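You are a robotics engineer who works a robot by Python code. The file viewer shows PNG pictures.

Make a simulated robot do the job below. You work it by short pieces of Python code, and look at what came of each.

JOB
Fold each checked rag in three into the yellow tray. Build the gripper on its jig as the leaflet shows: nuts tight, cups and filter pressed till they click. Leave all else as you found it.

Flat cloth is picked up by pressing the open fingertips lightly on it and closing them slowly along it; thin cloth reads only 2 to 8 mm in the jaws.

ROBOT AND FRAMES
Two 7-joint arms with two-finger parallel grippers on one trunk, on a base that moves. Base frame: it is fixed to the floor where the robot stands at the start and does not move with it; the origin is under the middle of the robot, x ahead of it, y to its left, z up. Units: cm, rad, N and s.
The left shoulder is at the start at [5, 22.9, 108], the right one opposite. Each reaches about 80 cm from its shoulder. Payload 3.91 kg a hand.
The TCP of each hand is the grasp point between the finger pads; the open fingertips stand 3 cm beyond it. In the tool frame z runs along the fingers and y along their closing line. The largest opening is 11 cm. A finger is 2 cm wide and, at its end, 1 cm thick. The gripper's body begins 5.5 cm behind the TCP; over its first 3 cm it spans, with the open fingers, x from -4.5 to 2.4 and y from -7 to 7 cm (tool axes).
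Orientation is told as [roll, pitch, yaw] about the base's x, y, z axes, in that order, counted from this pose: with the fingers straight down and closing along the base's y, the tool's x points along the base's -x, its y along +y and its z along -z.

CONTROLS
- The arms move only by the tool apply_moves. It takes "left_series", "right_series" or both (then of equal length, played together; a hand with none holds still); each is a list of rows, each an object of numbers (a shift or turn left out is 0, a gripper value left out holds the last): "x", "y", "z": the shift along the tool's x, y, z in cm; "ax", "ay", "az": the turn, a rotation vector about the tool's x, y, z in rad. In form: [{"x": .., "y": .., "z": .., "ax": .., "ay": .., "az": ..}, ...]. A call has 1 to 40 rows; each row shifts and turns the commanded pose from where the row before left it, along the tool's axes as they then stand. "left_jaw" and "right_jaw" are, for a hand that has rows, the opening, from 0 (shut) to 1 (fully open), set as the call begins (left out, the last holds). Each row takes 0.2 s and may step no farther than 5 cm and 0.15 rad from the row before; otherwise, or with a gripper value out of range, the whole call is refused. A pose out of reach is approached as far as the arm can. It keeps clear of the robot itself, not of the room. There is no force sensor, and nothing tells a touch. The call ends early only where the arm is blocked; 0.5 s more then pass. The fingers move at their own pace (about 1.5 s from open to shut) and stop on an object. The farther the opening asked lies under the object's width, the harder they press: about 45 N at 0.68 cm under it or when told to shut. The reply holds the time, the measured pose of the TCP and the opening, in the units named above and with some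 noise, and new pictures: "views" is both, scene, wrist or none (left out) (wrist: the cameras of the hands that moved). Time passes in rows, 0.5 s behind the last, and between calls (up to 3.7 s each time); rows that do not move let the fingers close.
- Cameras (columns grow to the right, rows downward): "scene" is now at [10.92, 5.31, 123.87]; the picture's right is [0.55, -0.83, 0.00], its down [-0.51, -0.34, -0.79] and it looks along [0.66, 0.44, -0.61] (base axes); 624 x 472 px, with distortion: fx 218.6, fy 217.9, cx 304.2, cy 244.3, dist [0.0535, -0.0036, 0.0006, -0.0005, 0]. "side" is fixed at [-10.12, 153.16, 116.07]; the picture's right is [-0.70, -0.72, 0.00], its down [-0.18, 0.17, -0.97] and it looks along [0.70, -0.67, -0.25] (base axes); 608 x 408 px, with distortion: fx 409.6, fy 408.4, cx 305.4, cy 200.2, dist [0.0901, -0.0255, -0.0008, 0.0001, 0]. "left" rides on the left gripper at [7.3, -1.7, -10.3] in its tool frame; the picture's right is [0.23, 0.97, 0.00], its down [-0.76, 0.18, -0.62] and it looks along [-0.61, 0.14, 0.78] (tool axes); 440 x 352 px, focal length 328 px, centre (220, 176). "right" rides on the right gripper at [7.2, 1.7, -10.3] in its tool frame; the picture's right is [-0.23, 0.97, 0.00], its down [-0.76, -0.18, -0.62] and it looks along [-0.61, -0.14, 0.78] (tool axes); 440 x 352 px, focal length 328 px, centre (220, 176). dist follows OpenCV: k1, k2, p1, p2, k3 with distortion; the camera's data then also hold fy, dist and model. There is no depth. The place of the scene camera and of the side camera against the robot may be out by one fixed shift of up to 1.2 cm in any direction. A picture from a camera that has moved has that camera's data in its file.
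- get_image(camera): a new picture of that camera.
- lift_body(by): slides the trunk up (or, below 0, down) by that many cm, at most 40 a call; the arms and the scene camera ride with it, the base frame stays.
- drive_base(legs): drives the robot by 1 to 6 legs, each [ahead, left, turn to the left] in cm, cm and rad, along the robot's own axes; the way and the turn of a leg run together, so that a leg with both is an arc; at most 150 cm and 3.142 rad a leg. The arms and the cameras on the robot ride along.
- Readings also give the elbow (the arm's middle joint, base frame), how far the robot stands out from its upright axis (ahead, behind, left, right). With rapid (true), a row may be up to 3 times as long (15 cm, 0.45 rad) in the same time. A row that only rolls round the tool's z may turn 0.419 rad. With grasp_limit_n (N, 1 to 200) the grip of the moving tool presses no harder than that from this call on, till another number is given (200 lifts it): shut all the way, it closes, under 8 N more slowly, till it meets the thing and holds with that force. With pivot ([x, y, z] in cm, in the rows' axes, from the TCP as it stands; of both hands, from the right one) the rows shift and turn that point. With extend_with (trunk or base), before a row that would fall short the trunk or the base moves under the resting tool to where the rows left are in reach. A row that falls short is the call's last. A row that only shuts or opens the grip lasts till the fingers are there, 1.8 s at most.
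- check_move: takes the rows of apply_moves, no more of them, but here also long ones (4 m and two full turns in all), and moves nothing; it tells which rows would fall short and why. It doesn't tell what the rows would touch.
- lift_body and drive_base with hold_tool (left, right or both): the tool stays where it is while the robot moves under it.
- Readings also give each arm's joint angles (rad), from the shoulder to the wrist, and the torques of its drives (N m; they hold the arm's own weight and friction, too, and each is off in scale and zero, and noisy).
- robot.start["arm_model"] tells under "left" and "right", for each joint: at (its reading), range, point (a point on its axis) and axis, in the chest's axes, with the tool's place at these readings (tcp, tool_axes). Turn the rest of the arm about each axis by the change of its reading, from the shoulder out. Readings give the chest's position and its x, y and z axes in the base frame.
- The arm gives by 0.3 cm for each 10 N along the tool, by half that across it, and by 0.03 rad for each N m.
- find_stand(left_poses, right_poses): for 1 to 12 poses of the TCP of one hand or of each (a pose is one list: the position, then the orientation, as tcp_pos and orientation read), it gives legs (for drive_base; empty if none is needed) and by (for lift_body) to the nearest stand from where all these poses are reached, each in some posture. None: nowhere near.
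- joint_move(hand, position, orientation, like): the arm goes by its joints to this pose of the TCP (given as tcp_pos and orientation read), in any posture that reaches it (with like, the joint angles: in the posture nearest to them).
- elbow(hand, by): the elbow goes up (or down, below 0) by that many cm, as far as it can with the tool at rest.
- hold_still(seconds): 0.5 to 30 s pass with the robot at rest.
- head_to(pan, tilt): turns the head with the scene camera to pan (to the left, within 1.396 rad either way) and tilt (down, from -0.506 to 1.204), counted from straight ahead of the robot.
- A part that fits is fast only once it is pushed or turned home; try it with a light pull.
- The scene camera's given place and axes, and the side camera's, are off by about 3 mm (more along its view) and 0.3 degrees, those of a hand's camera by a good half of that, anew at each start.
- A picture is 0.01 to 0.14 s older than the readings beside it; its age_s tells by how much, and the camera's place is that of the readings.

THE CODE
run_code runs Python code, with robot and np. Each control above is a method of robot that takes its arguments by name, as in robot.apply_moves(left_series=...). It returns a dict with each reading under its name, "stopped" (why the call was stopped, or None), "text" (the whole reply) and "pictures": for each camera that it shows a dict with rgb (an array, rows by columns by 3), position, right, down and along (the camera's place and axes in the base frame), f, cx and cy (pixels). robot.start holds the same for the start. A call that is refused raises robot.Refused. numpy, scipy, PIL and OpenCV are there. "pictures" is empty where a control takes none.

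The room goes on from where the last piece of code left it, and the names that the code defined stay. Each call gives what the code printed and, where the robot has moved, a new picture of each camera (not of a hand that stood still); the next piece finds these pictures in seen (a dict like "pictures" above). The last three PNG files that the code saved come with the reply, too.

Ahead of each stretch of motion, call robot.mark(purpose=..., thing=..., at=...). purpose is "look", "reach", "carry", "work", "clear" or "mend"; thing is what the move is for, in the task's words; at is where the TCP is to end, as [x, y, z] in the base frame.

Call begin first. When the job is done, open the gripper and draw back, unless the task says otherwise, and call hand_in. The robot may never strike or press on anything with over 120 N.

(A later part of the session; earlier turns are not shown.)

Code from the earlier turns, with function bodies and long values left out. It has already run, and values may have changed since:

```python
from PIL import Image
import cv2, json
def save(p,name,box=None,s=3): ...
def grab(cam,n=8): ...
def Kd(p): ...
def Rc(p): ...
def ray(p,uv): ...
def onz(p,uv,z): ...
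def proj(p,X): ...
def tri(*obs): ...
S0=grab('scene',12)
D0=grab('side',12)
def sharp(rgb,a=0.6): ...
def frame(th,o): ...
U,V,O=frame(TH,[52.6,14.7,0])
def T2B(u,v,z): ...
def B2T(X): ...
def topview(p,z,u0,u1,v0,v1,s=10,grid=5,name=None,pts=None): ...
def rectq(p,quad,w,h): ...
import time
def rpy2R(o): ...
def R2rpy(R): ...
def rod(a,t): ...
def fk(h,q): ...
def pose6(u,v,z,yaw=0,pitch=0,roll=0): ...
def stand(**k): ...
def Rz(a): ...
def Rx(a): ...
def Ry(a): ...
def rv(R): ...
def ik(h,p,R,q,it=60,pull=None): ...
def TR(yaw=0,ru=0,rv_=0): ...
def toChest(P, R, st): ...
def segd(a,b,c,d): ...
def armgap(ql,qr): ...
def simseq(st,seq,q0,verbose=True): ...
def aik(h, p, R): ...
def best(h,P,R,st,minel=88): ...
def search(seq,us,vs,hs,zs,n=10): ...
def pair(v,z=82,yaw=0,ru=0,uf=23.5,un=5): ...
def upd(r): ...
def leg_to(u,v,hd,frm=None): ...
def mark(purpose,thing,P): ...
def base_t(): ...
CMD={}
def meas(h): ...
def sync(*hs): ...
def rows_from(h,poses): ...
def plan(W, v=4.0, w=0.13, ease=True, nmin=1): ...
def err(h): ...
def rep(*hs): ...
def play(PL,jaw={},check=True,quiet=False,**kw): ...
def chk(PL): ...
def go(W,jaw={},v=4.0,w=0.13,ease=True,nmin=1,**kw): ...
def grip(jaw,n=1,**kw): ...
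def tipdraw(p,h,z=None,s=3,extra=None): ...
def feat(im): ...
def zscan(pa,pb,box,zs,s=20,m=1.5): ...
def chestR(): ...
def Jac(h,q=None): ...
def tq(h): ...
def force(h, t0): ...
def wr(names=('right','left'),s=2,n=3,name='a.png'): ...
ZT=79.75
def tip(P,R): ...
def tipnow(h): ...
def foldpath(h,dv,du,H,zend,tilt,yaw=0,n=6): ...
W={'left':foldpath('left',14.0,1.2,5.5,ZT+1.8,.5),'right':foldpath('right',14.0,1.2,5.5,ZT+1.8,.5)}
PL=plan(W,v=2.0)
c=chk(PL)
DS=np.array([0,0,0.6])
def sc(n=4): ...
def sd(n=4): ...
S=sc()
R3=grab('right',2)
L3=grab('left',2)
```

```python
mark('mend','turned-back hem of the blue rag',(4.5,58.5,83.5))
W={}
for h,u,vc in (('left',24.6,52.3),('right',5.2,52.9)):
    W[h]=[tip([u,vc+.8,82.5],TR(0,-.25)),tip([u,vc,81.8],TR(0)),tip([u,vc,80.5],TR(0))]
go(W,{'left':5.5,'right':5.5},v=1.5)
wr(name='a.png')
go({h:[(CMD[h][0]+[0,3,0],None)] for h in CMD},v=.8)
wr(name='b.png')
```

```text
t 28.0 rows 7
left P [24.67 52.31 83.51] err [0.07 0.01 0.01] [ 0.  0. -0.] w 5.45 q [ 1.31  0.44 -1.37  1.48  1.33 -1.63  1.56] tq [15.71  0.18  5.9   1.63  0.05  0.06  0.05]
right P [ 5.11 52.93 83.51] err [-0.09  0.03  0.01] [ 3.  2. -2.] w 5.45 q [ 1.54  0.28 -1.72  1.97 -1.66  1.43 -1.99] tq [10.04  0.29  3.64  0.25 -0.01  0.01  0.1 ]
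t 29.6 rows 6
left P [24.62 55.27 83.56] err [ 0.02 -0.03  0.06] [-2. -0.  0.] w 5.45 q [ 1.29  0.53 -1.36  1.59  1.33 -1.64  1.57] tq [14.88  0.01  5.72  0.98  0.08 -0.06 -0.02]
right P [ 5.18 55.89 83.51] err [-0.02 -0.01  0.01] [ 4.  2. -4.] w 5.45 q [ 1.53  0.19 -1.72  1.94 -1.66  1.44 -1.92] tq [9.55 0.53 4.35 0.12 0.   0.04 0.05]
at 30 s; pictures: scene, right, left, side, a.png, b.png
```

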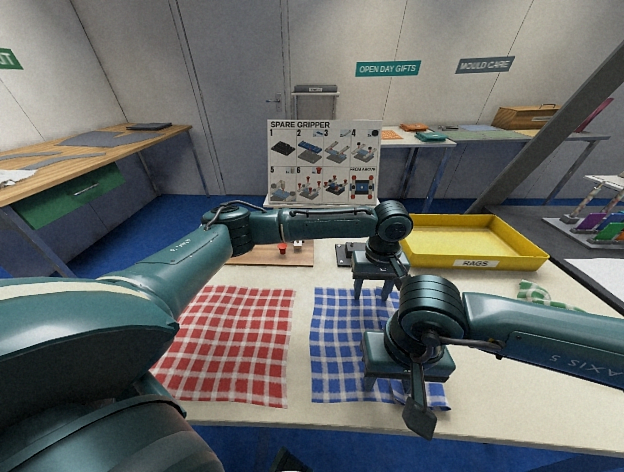

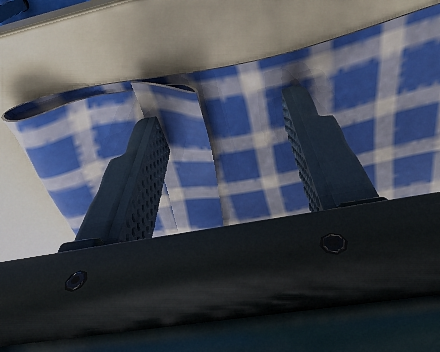

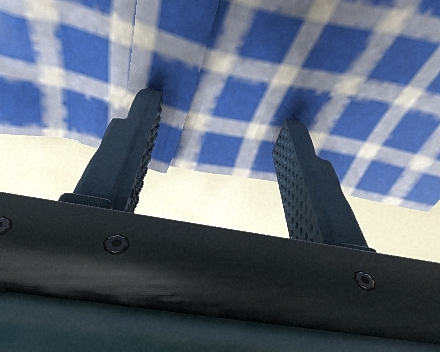

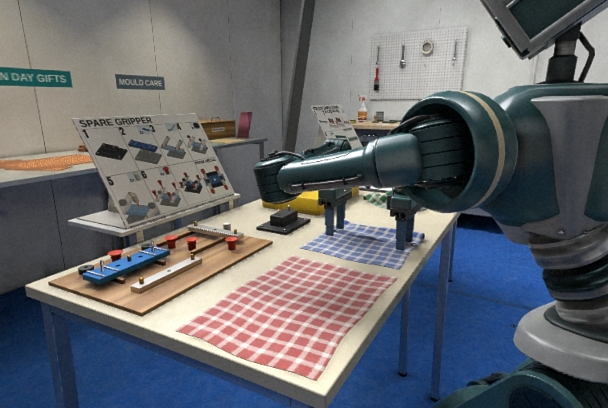

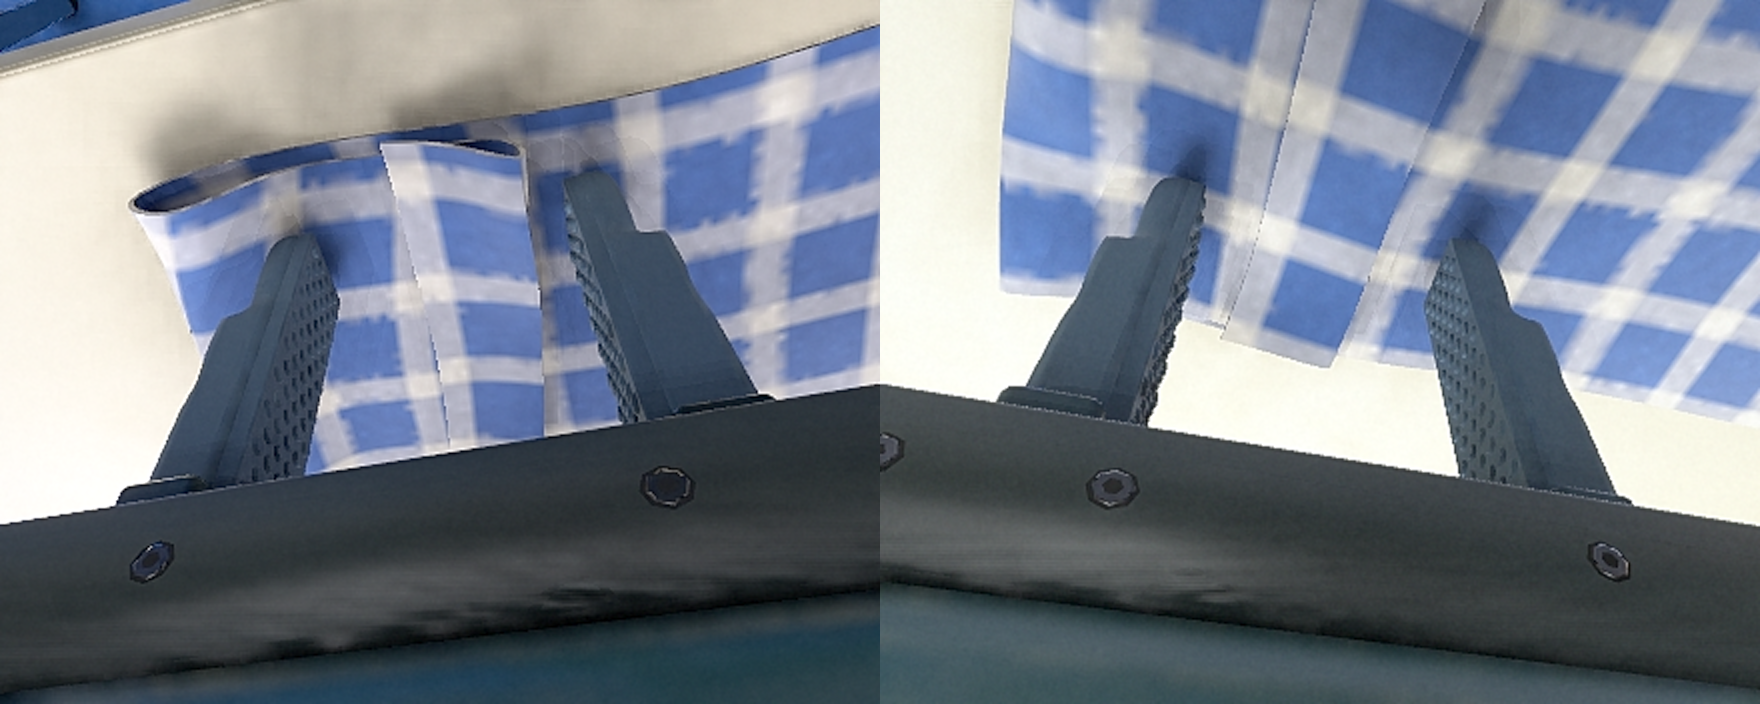

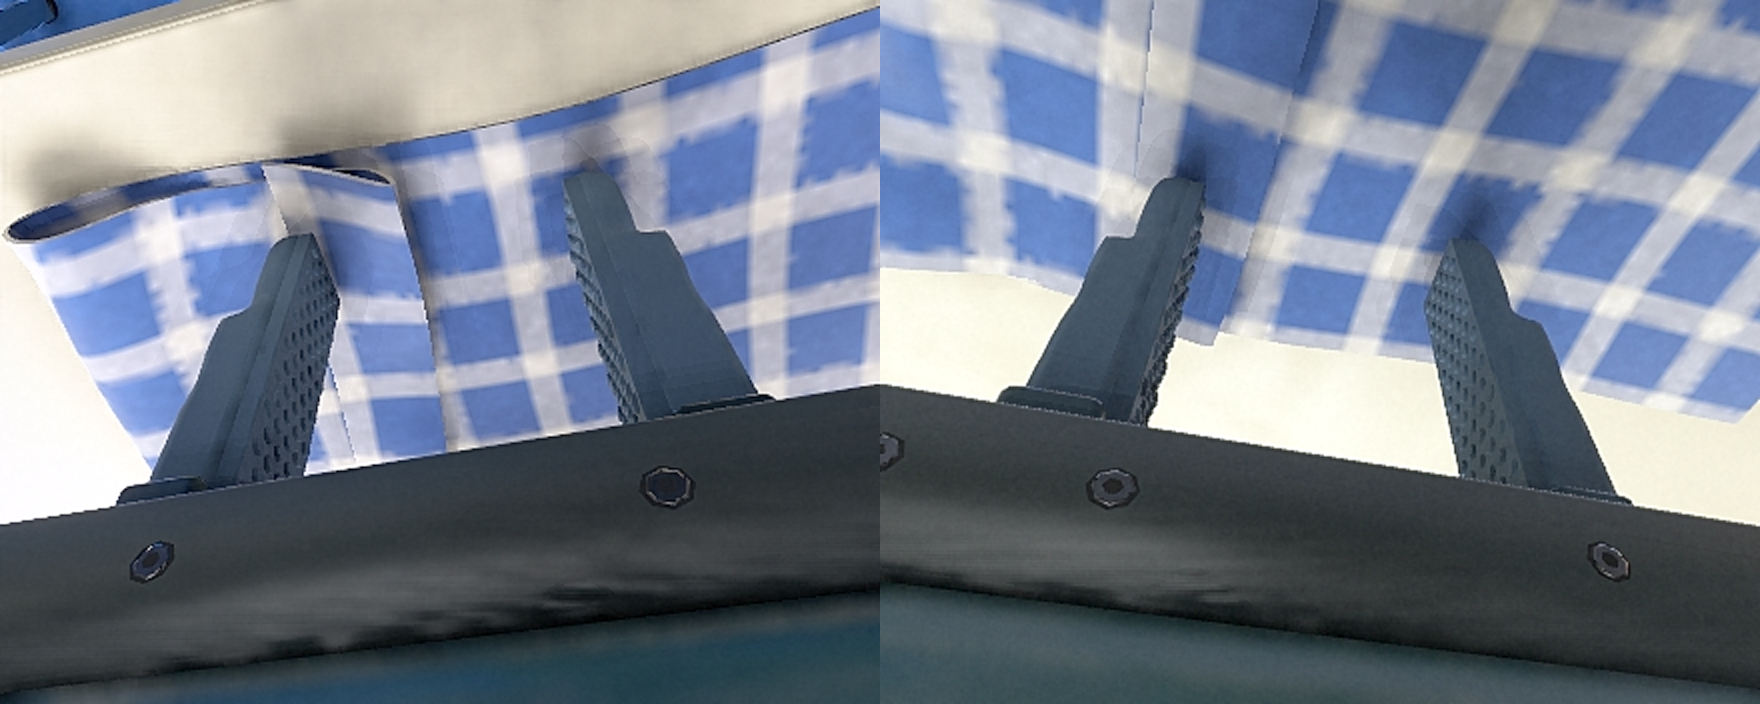

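```python
go({h:[(CMD[h][0]+[0,.15,-.22],None),(CMD[h][0]+[0,2.2,-.22],None)] for h in CMD},v=.6)
wr(name='b.png')
```

```text
t 31.3 rows 6
left P [24.63 57.53 83.3 ] err [0.03 0.03 0.02] [-2. -0.  1.] w 5.45 q [ 1.28  0.61 -1.35  1.67  1.33 -1.64  1.57] tq [14.42  0.76  6.05  1.15  0.08 -0.04 -0.03]
right P [ 5.14 58.04 83.3 ] err [-0.06 -0.06  0.02] [ 3.  2. -2.] w 5.45 q [ 1.52  0.12 -1.72  1.92 -1.67  1.44 -1.87] tq [ 9.62  0.23  4.09  0.27  0.04 -0.03 -0.01]
at 31 s; pictures: scene, right, left, side, b.png
```

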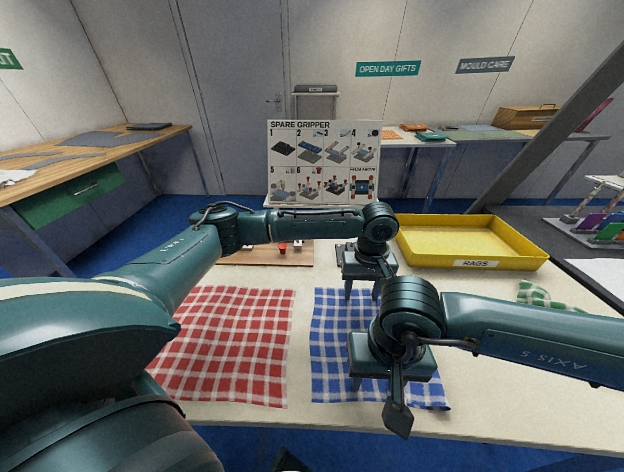

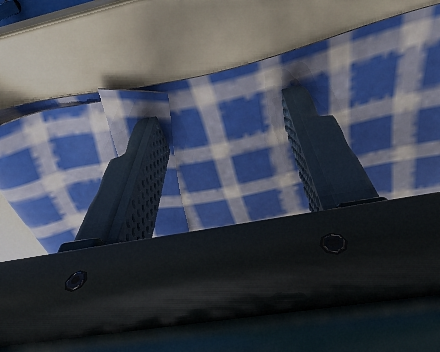

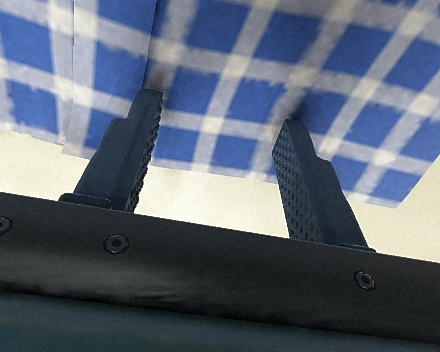

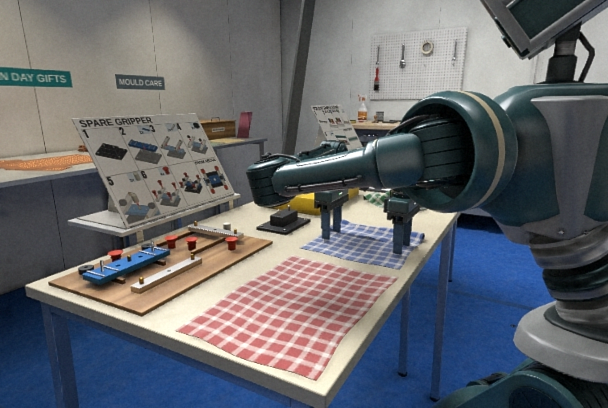

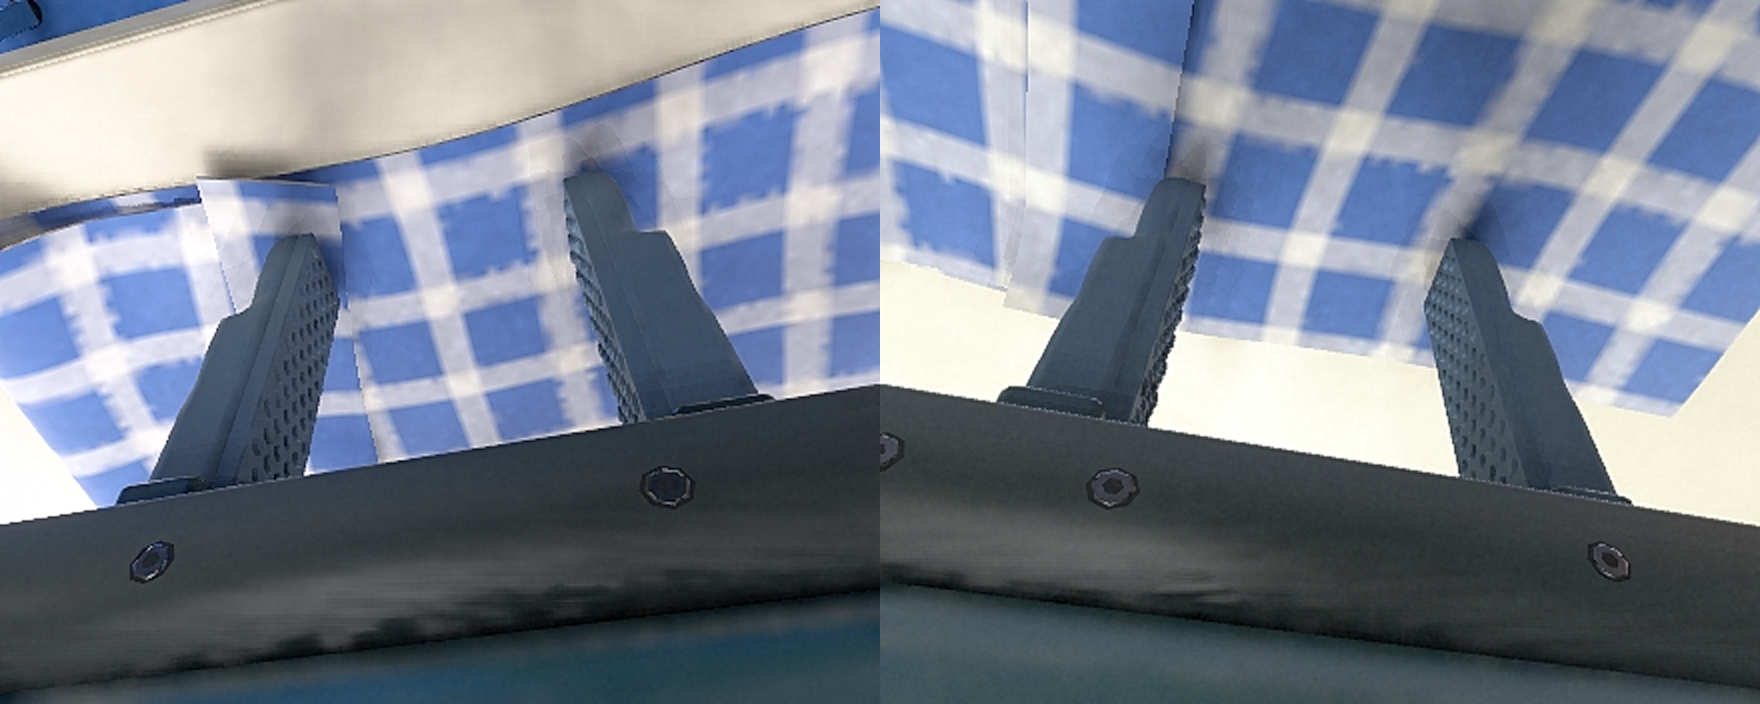

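```python
S=sc(8); D=sd(8); Sblue=S
S0c=dict(S0); S0c['position']=S0['position']+DS
D0c=dict(D0); D0c['position']=D0['position']+np.array([0,0,.55])
Image.fromarray(np.hstack([topview(S,85.3,32,62,3,45,16,grid=2),topview(S0c,85.3,32,62,3,45,16,grid=2)])).save('a.png')
Image.fromarray(np.hstack([topview(S,80,32,62,3,45,16,grid=2),topview(S0c,80,32,62,3,45,16,grid=2)])).save('b.png')
Image.fromarray(np.hstack([topview(grab('right',2),79.9,-1,12,50,70,36,grid=1),topview(grab('left',2),79.9,17,30,50,70,36,grid=1)])).save('c.png')
print('leg foot',B2T(onz(S0c,np.array([796,932])/2.4,0)), 'next table leg',B2T(onz(S0c,np.array([843,870])/2.4,0)))
def traypair(u,z,tilt,yl,yr,half=10):
    return {'left':tip((u,24+half,z),TR(yl,0,-tilt)),'right':tip((u,24-half,z),TR(yr,0,-tilt))}
print(TR(0,0,-.5)[:,2])
for yl,yr in ((np.pi/2,np.pi/2),(-np.pi/2,-np.pi/2),(-np.pi/2,np.pi/2)):
    seq=[traypair(42,108,.5,yl,yr),traypair(54.5,92,.6,yl,yr),traypair(44,81.5,.4,yl,yr)]
    print(yl,yr); res=search(seq,(-16,),(36,40),(.1,0,-.1,-.2),(108,),3)
    st=res[0][1]
    for step in seq: print([ (round(float(best(h,*step[h],st)[0]),2),best(h,*step[h],st)[1]) for h in step])
```

```text
leg foot [3.37 2.7  0.  ] next table leg [18.43 -5.1   0.  ]
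[ 0.48  0.   -0.88]
1.5707963267948966 1.5707963267948966
(0.35, (-16, 36, -0.1, 108))
(0.34, (-16, 40, -0.1, 108))
(0.31, (-16, 36, 0, 108))
[(0.35, array([ 2.39,  0.11, -2.2 ,  1.31,  2.06, -1.16,  2.65])), (0.67, array([ 2.14,  0.56, -1.82,  1.43, -1.45,  1.34,  2.32]))]
[(0.48, array([ 1.45,  0.08, -1.23,  0.93,  0.81, -1.38,  2.47])), (0.52, array([ 1.82,  0.32, -2.02,  1.  , -1.52,  0.89,  2.21]))]
[(0.39, array([ 1.16,  0.18, -1.13,  1.31,  0.72, -1.59,  2.61])), (0.67, array([ 1.32,  0.55, -1.39,  1.4 , -2.06,  1.29,  2.34]))]
-1.5707963267948966 -1.5707963267948966
(0.48, (-16, 36, -0.1, 108))
(0.4, (-16, 36, -0.2, 108))
(0.4, (-16, 40, -0.2, 108))
[(0.6, array([ 2.21,  0.2 , -1.89,  1.31,  1.76, -1.37, -0.42])), (0.67, array([ 2.14,  0.56, -1.82,  1.43, -1.45,  1.34, -0.82]))]
[(0.48, array([ 1.45,  0.08, -1.23,  0.93,  0.81, -1.38, -0.68])), (0.52, array([ 1.82,  0.32, -2.02,  1.  , -1.52,  0.89, -0.93]))]
[(0.64, array([ 1.47,  0.24, -1.62,  1.31,  1.12, -1.33, -0.33])), (0.76, array([ 1.58,  0.55, -1.79,  1.4 , -1.83,  1.08, -0.72]))]
-1.5707963267948966 1.5707963267948966
(0.48, (-16, 36, -0.1, 108))
(0.4, (-16, 36, -0.2, 108))
(0.4, (-16, 40, -0.2, 108))
[(0.6, array([ 2.21,  0.2 , -1.89,  1.31,  1.76, -1.37, -0.42])), (0.67, array([ 2.14,  0.56, -1.82,  1.43, -1.45,  1.34,  2.32]))]
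[(0.48, array([ 1.45,  0.08, -1.23,  0.93,  0.81, -1.38, -0.68])), (0.52, array([ 1.82,  0.32, -2.02,  1.  , -1.52,  0.89,  2.21]))]
[(0.64, array([ 1.47,  0.24, -1.62,  1.31,  1.12, -1.33, -0.33])), (0.67, array([ 1.32,  0.55, -1.39,  1.4 , -2.06,  1.29,  2.34]))]
at 31 s; pictures: a.png, b.png, c.png
```

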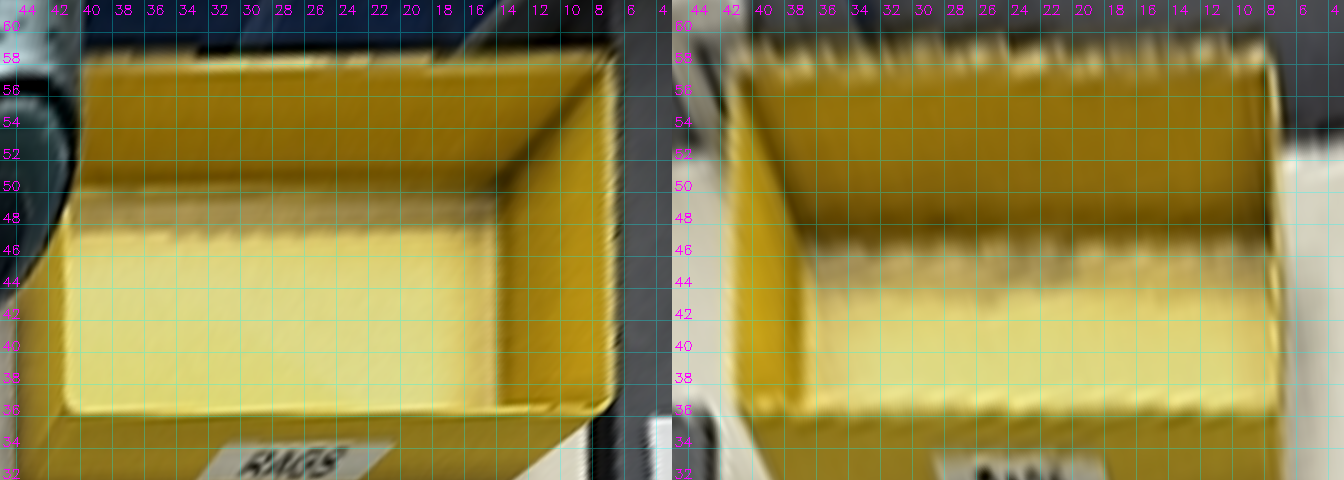

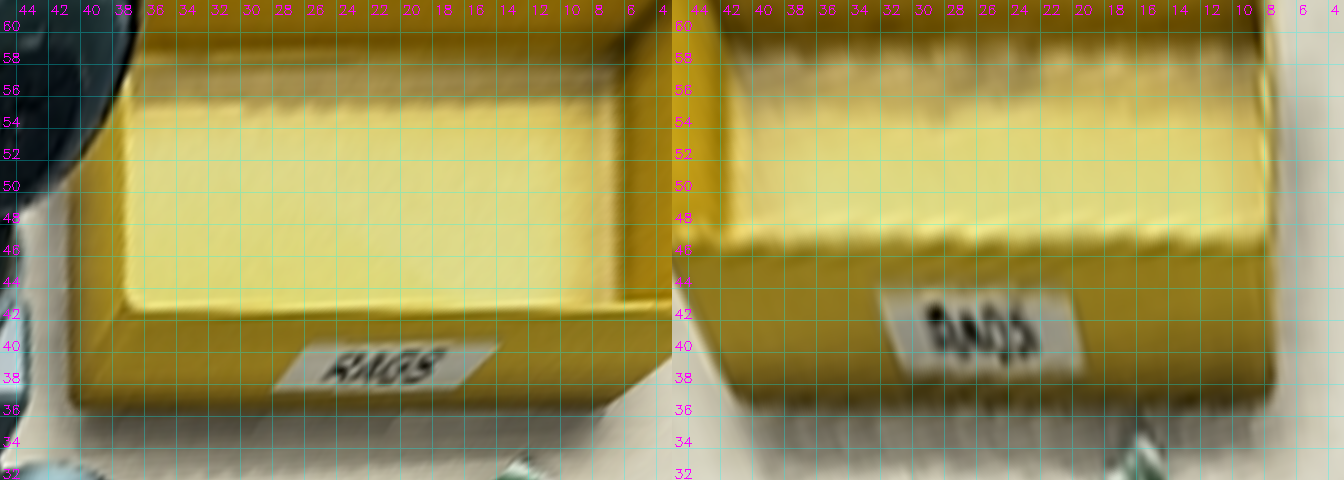

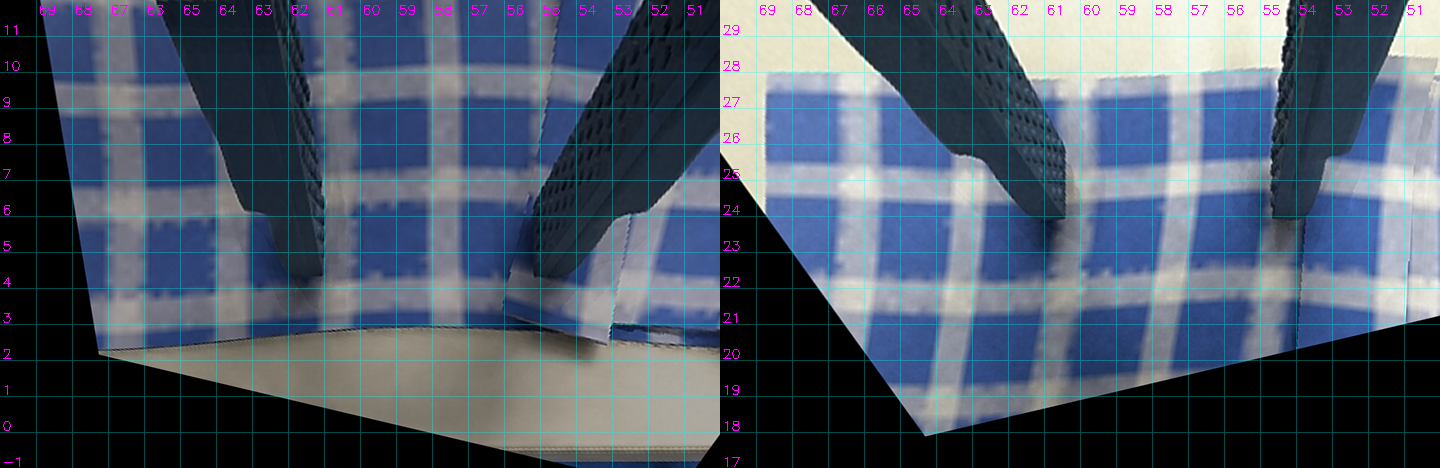

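```python
def cat(*PLs): return {h:sum([p[h] for p in PLs],[]) for h in PLs[0]}
def chain(*specs):
    # specs: (W,kwargs); planned one after the other
    keep=dict(CMD); out=[]
    for W,k in specs:
        p=plan(W,**k); out.append(p)
        for h in p: CMD[h]=(np.array(p[h][-1][0]),p[h][-1][1])
    CMD.update(keep); return cat(*out)
tg={'left':(25.3,57.9),'right':(5.4,58.35)}
up={h:[((*tg[h],85.5),TR(0))] for h in tg}
roll={h:[((*tg[h],85.5),TR(-np.pi/2)),((*tg[h],85.5),TR(-np.pi))] for h in tg}
dn={h:[((*tg[h],83.2),TR(-np.pi))] for h in tg}
PL=chain((up,dict(v=2)),(roll,dict(w=.38)),(dn,dict(v=1.5)))
c=chk(PL)
if 'every row' in c['text']:
    mark('reach','blue rag, one-third line',(5.4,58.35,82.6))
    play(PL,{'left':3.6,'right':3.6}); wr()
```

```text
18 rows: every row is in reach
t 35.4 rows 18
left P [25.33 57.93 83.2 ] err [0.03 0.03 0.  ] [-4. -0.  2.] w 3.56 q [ 1.39  0.63 -1.51  1.66  1.42 -1.53 -1.57] tq [14.77  0.27  5.98  0.76  0.07 -0.03  0.05]
right P [ 5.38 58.34 83.24] err [-0.02 -0.01  0.04] [ 2.  2. -0.] w 3.56 q [ 1.46  0.12 -1.67  1.91 -1.71  1.51  1.26] tq [ 9.67  0.19  4.08  0.65 -0.03  0.05 -0.01]
at 35 s; pictures: scene, right, left, side, a.png
```

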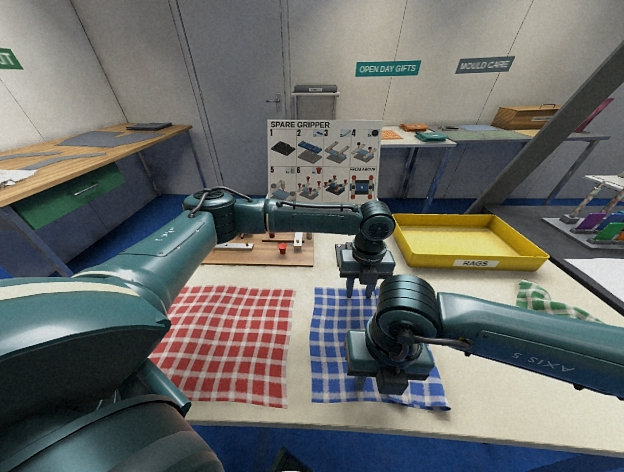

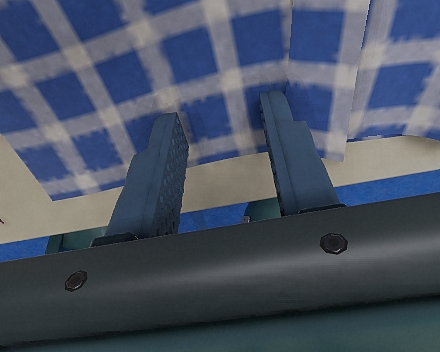

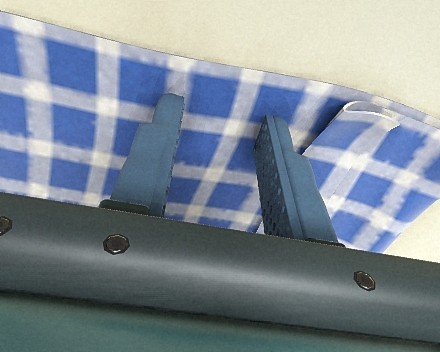

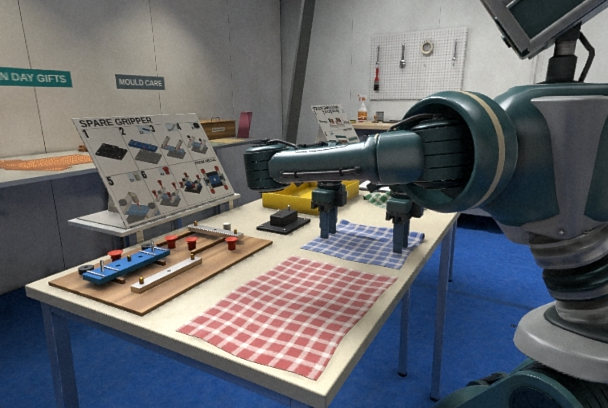

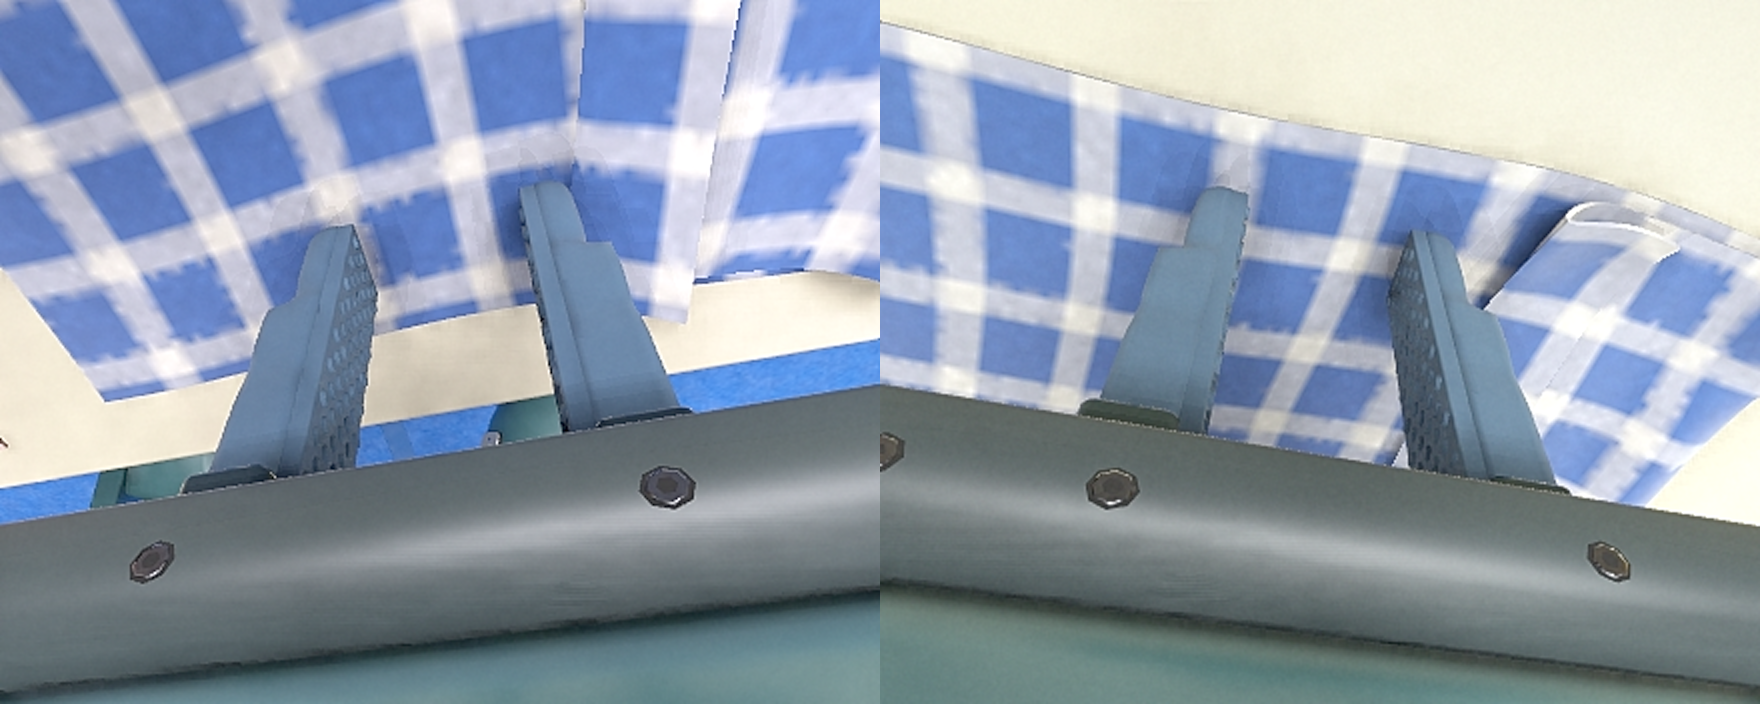

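```python
go({'left':[((25.3,57.8,82.6),None)],'right':[((5.4,58.65,82.58),None)]},v=.6)
grip({'left':0,'right':0},grasp_limit_n=7); wr()
```

```text
t 36.3 rows 3
left P [25.34 57.77 82.89] err [ 0.04 -0.03  0.29] [-3. -3.  2.] w 3.56 q [ 1.38  0.62 -1.51  1.65  1.42 -1.53 -1.58] tq [11.88 -0.53  4.54  0.27 -0.03  0.25  0.02]
right P [ 5.35 58.59 82.94] err [-0.05 -0.06  0.36] [-5. -2. -0.] w 3.56 q [ 1.45  0.11 -1.67  1.9  -1.72  1.51  1.26] tq [ 8.36 -0.29  2.14 -0.01  0.07 -0.45  0.08]
t 39.4 rows 1
left P [25.26 57.71 82.95] err [-0.04 -0.09  0.35] [-5. -3. -0.] w 0.23 q [ 1.38  0.62 -1.51  1.65  1.41 -1.53 -1.57] tq [12.46  1.41  4.42  0.17 -0.18 -0.13 -0.03]
right P [ 5.39 58.6  82.94] err [-0.01 -0.05  0.36] [-0. -1. -0.] w 0.26 q [ 1.45  0.11 -1.67  1.9  -1.72  1.5   1.26] tq [ 7.57  0.06  1.98  0.54  0.07 -0.26 -0.07]
at 39 s; pictures: scene, right, left, side, a.png
```

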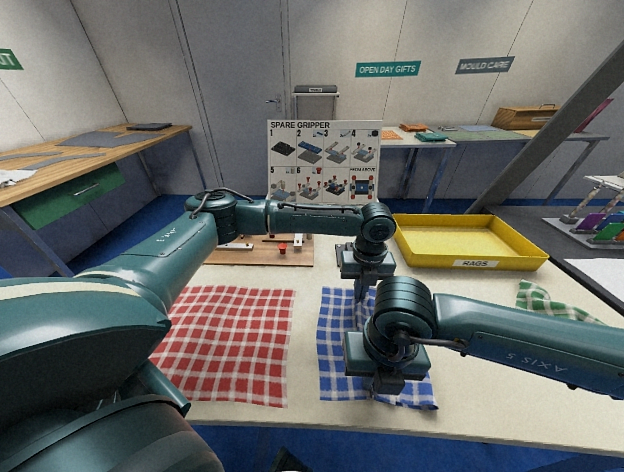

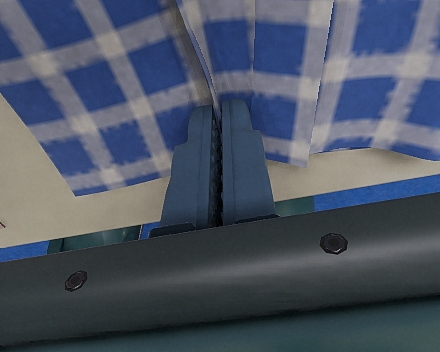

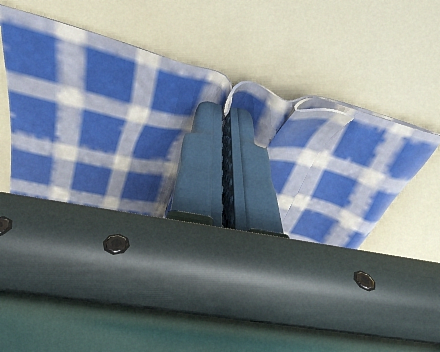

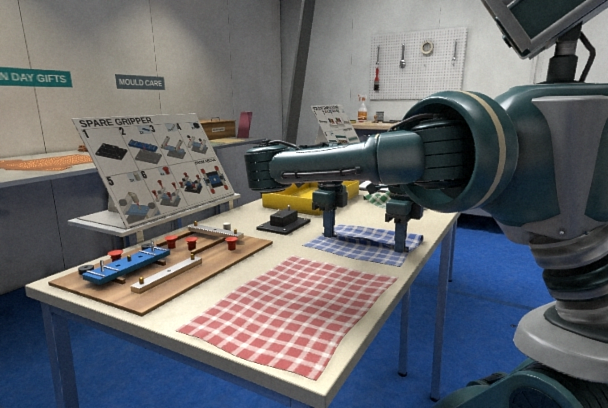

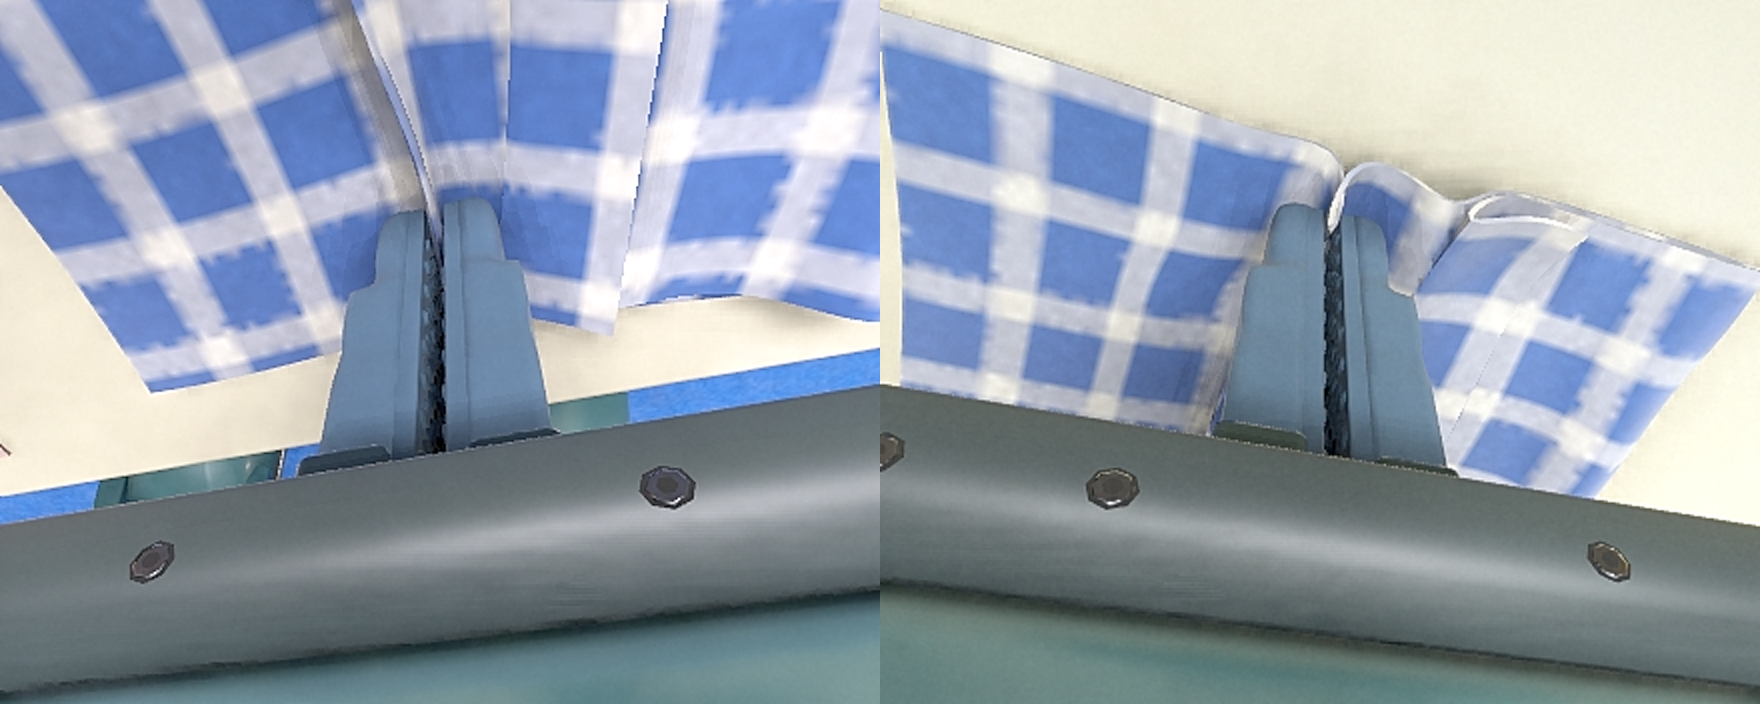

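```python
BAR=dict(half=9.95,y0=-np.pi)
def bar(c,psi,tilt=0,half=None):
    half=half or BAR['half']; d=np.array([np.cos(psi),np.sin(psi),0])*half
    R=Rz(psi)@Rx(-tilt)@TR(BAR['y0'])
    return {'left':tip(np.array(c,float)+d,R),'right':tip(np.array(c,float)-d,R)}
def WW(*steps): return {h:[s[h] for s in steps] for h in steps[0]}
def xfer(P,stA,stB):
    # point P seen from stand stA, the same place on the robot when it stands at stB
    d=Rz(stB[2]-stA[2])@np.array([P[0]-stA[0],P[1]-stA[1],0]); return np.array([stB[0]+d[0],stB[1]+d[1],P[2]])
STT=(-16,38,-.1,108); now=base_t()
cend=xfer((38,24.3,111),STT,now); pend=np.pi/2+now[2]-STT[2]; print(cend,pend)
W=WW(bar((15.35,57.5,88),-.04),bar((15.5,54,100),.05,.1),bar((16.5,48,108),.45,.3),bar((18,42,110.5),.8,.42),bar(cend,pend,.5))
PL=plan(W,v=3.0); c=chk(PL)
if 'every row' in c['text']:
    mark('carry','blue rag to the yellow tray',W['right'][-1][0])
    play(PL,grasp_limit_n=15); wr()
```

```text
[ 19.16  34.47 111.  ] 1.1266740911822186
20 rows: every row is in reach
t 43.8 rows 20
left P [ 22.23  43.97 113.68] err [ 0.09 -0.11  0.05] [0. 1. 1.] w 0.2 q [ 1.94  0.19 -1.35  1.36  1.39 -1.78 -0.34] tq [14.53  1.74  4.99 -1.41 -0.44  0.15 -0.03]
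right P [ 13.61  25.99 113.64] err [ 0.02 -0.11  0.01] [ 1. -4. -3.] w 0.26 q [ 2.07  0.68 -1.56  1.55 -1.54  1.54 -0.79] tq [10.52 -0.08  3.81 -1.27 -0.34 -0.37  0.05]
at 44 s; pictures: scene, right, left, side, a.png
```

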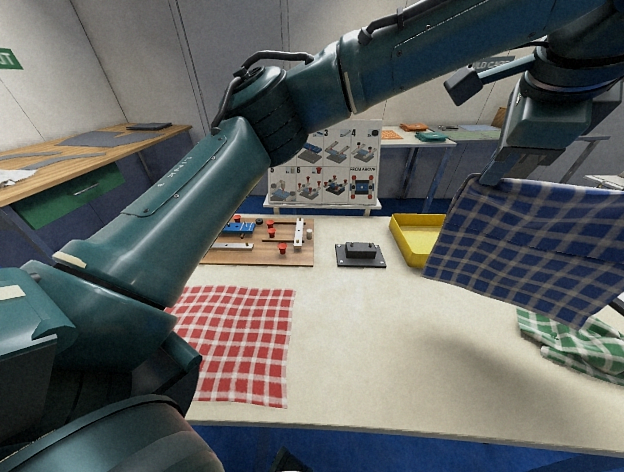

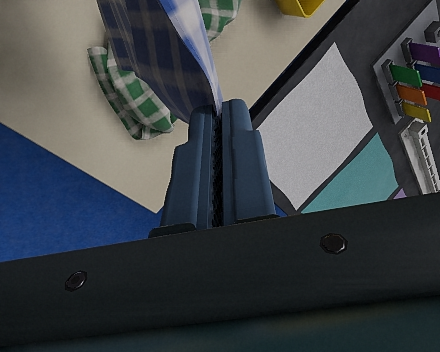

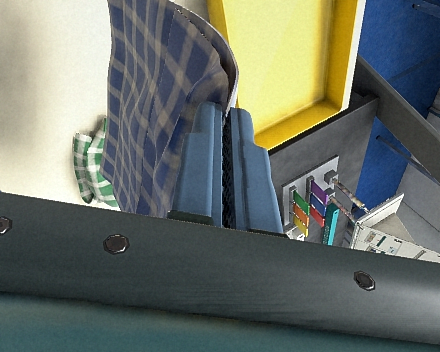

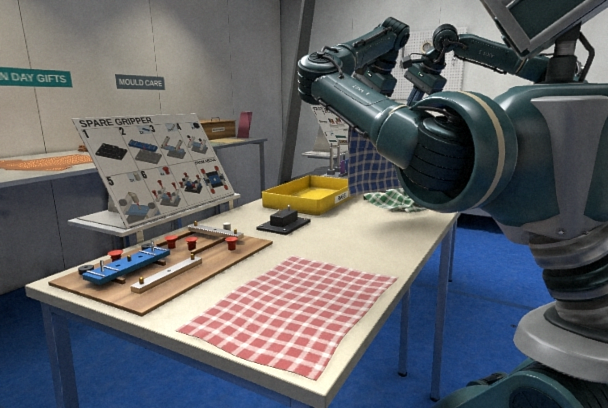

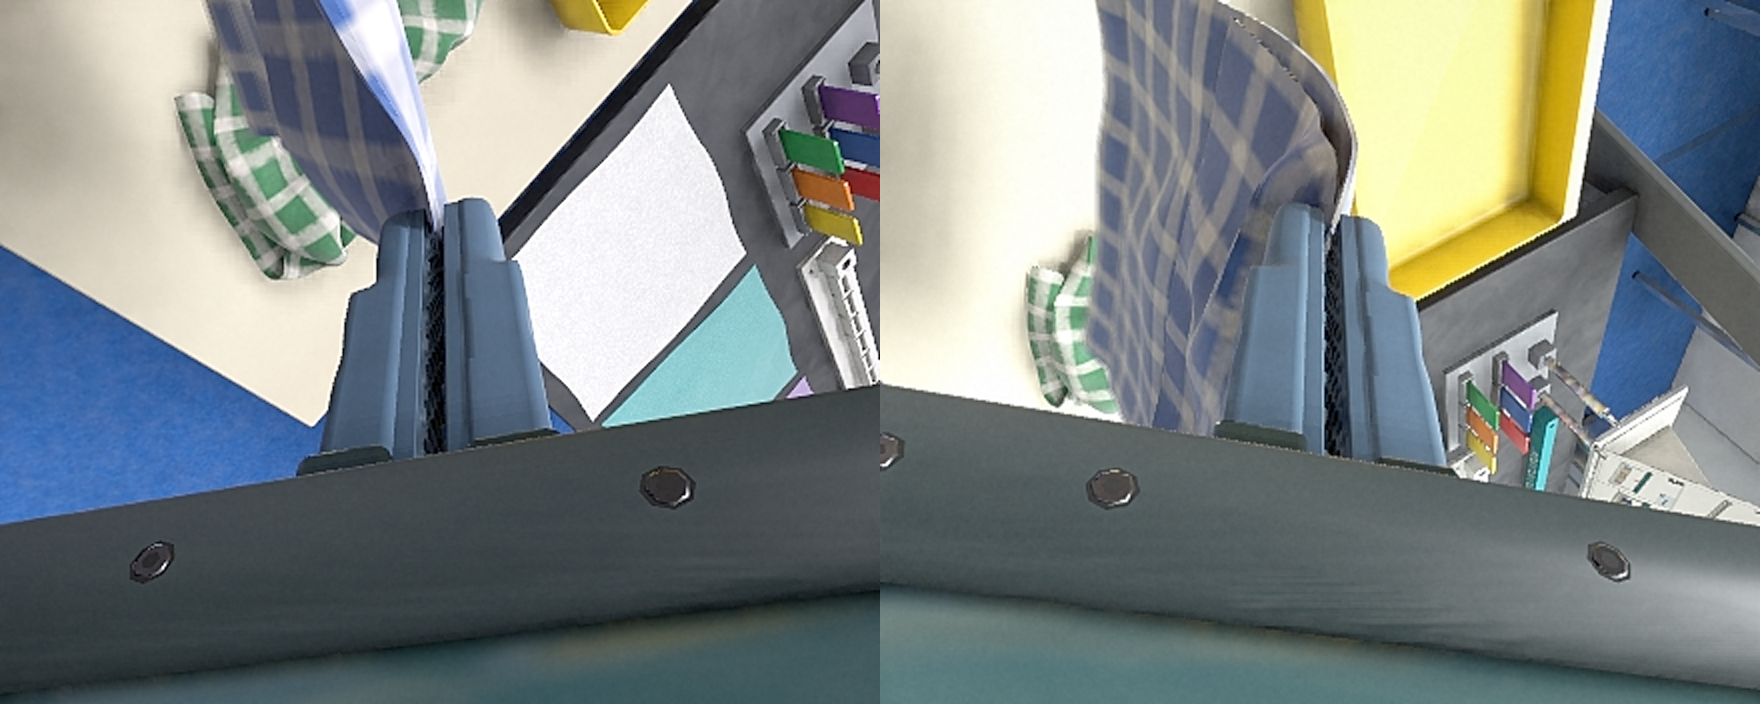

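```python
def planeview(p,o,e1,e2,a0,a1,b0,b1,s=20,grid=2,gain=1.0):
    # picture on plane o+a*e1+b*e2 (table frame); a to the right, b up
    As=a0+(np.arange(int((a1-a0)*s))+.5)/s; Bs=b1-(np.arange(int((b1-b0)*s))+.5)/s
    aa,bb=np.meshgrid(As,Bs); X=np.array(o)+aa[...,None]*np.array(e1)+bb[...,None]*np.array(e2)
    XB=O+X[...,:1]*U+X[...,1:2]*V+X[...,2:]*np.array([0,0,1.])
    uv=proj(p,XB.reshape(-1,3)).reshape(aa.shape+(2,)).astype(np.float32)-.5
    im=cv2.remap(np.asarray(p['rgb'],np.float32),uv[...,0],uv[...,1],cv2.INTER_CUBIC)
    im=(255*np.clip(im/255,0,1)**(1/gain)).astype(np.uint8).copy(); ov=im.copy()
    if grid:
        for a in np.arange(np.ceil(a0/grid)*grid,a1,grid): cv2.line(ov,(int((a-a0)*s),0),(int((a-a0)*s),im.shape[0]),(0,255,255),1)
        for b in np.arange(np.ceil(b0/grid)*grid,b1,grid): cv2.line(ov,(0,int((b1-b)*s)),(im.shape[1],int((b1-b)*s)),(0,255,255),1)
        im=cv2.addWeighted(im,.75,ov,.25,0)
        for a in np.arange(np.ceil(a0/grid)*grid,a1,grid): cv2.putText(im,'%g'%a,(int((a-a0)*s)+2,12),0,.42,(255,0,255),1)
        for b in np.arange(np.ceil(b0/grid)*grid,b1,grid): cv2.putText(im,'%g'%b,(2,int((b1-b)*s)-2),0,.42,(255,0,255),1)
    return im
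def hangview(name='a.png',b0=-30,off=0):
    a,b=tipnow('left'),tipnow('right'); e=(b-a); e[2]=0; e/=np.linalg.norm(e); o=(a+b)/2+off*np.array([-e[1],e[0],0])
    Image.fromarray(np.hstack([planeview(p,o,e,[0,0,1],-17,17,b0,5,22,2,1.6) for p in (sc(8),sd(8))])).save(name)
hangview()
S2=sc(8); save(S2,'b.png',(165,200,405,280),6)
```

```text
at 46 s; pictures: a.png, b.png
```

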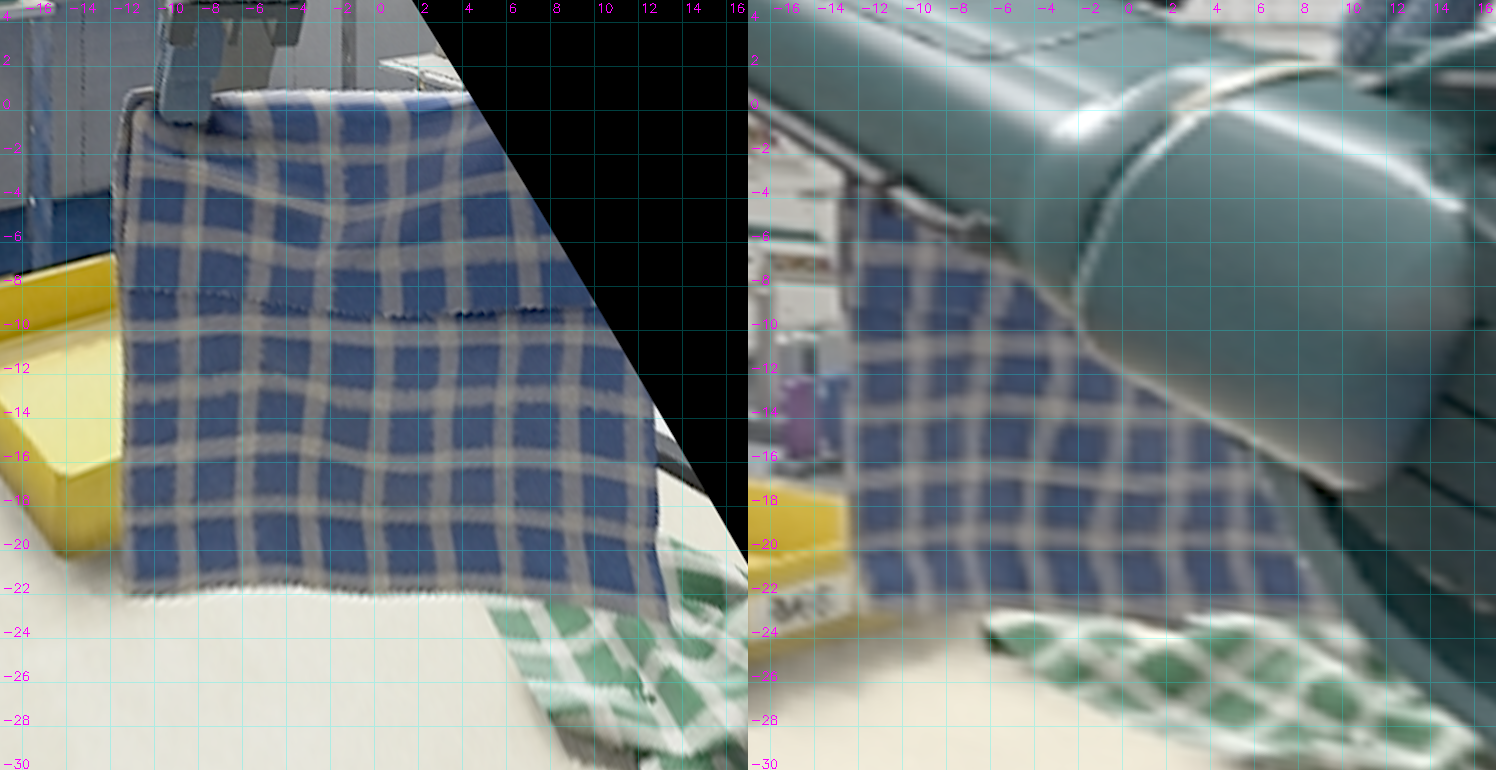

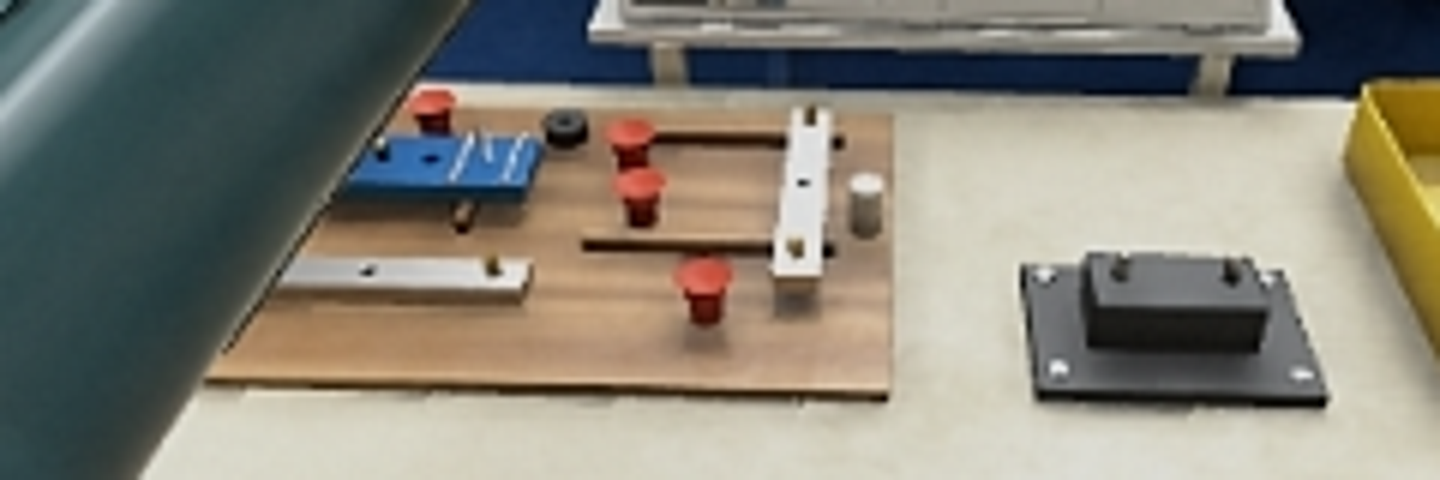

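```python
def drive(legs,**k):
    a=base_t(); keep=dict(CMD)
    r=upd(robot.drive_base(legs=legs,**k)); b=base_t()
    print('stopped',r['stopped'],'base',np.round(b,3))
    Q=Rz(b[2]-a[2])
    for h in keep:
        p,R=keep[h]; CMD[h]=(xfer(p,a,b),Q@R)
    rep(); return r
mark('carry','blue rag to the yellow tray',(36.5,14.3,113.6))
drive([leg_to(-16,38,-.1)])
r=upd(robot.head_to(pan=-0.1,tilt=0.6))
```

```text
stopped None base [-16.77  37.54  -0.1  108.06]
left P [ 35.79  33.94 113.68] err [ 0.06 -0.04  0.05] [-0.  1. -2.] w 0.2 q [ 1.94  0.19 -1.35  1.36  1.39 -1.78 -0.34] tq [14.61  1.05  5.39 -1.58 -0.38  0.08  0.04]
right P [ 35.8   13.98 113.63] err [ 0.   -0.11 -0.  ] [ 2. -3. -4.] w 0.26 q [ 2.07  0.68 -1.57  1.55 -1.54  1.54 -0.79] tq [10.48  0.22  3.65 -1.53 -0.32 -0.27  0.09]
at 51 s; pictures: scene, right, left, side
```

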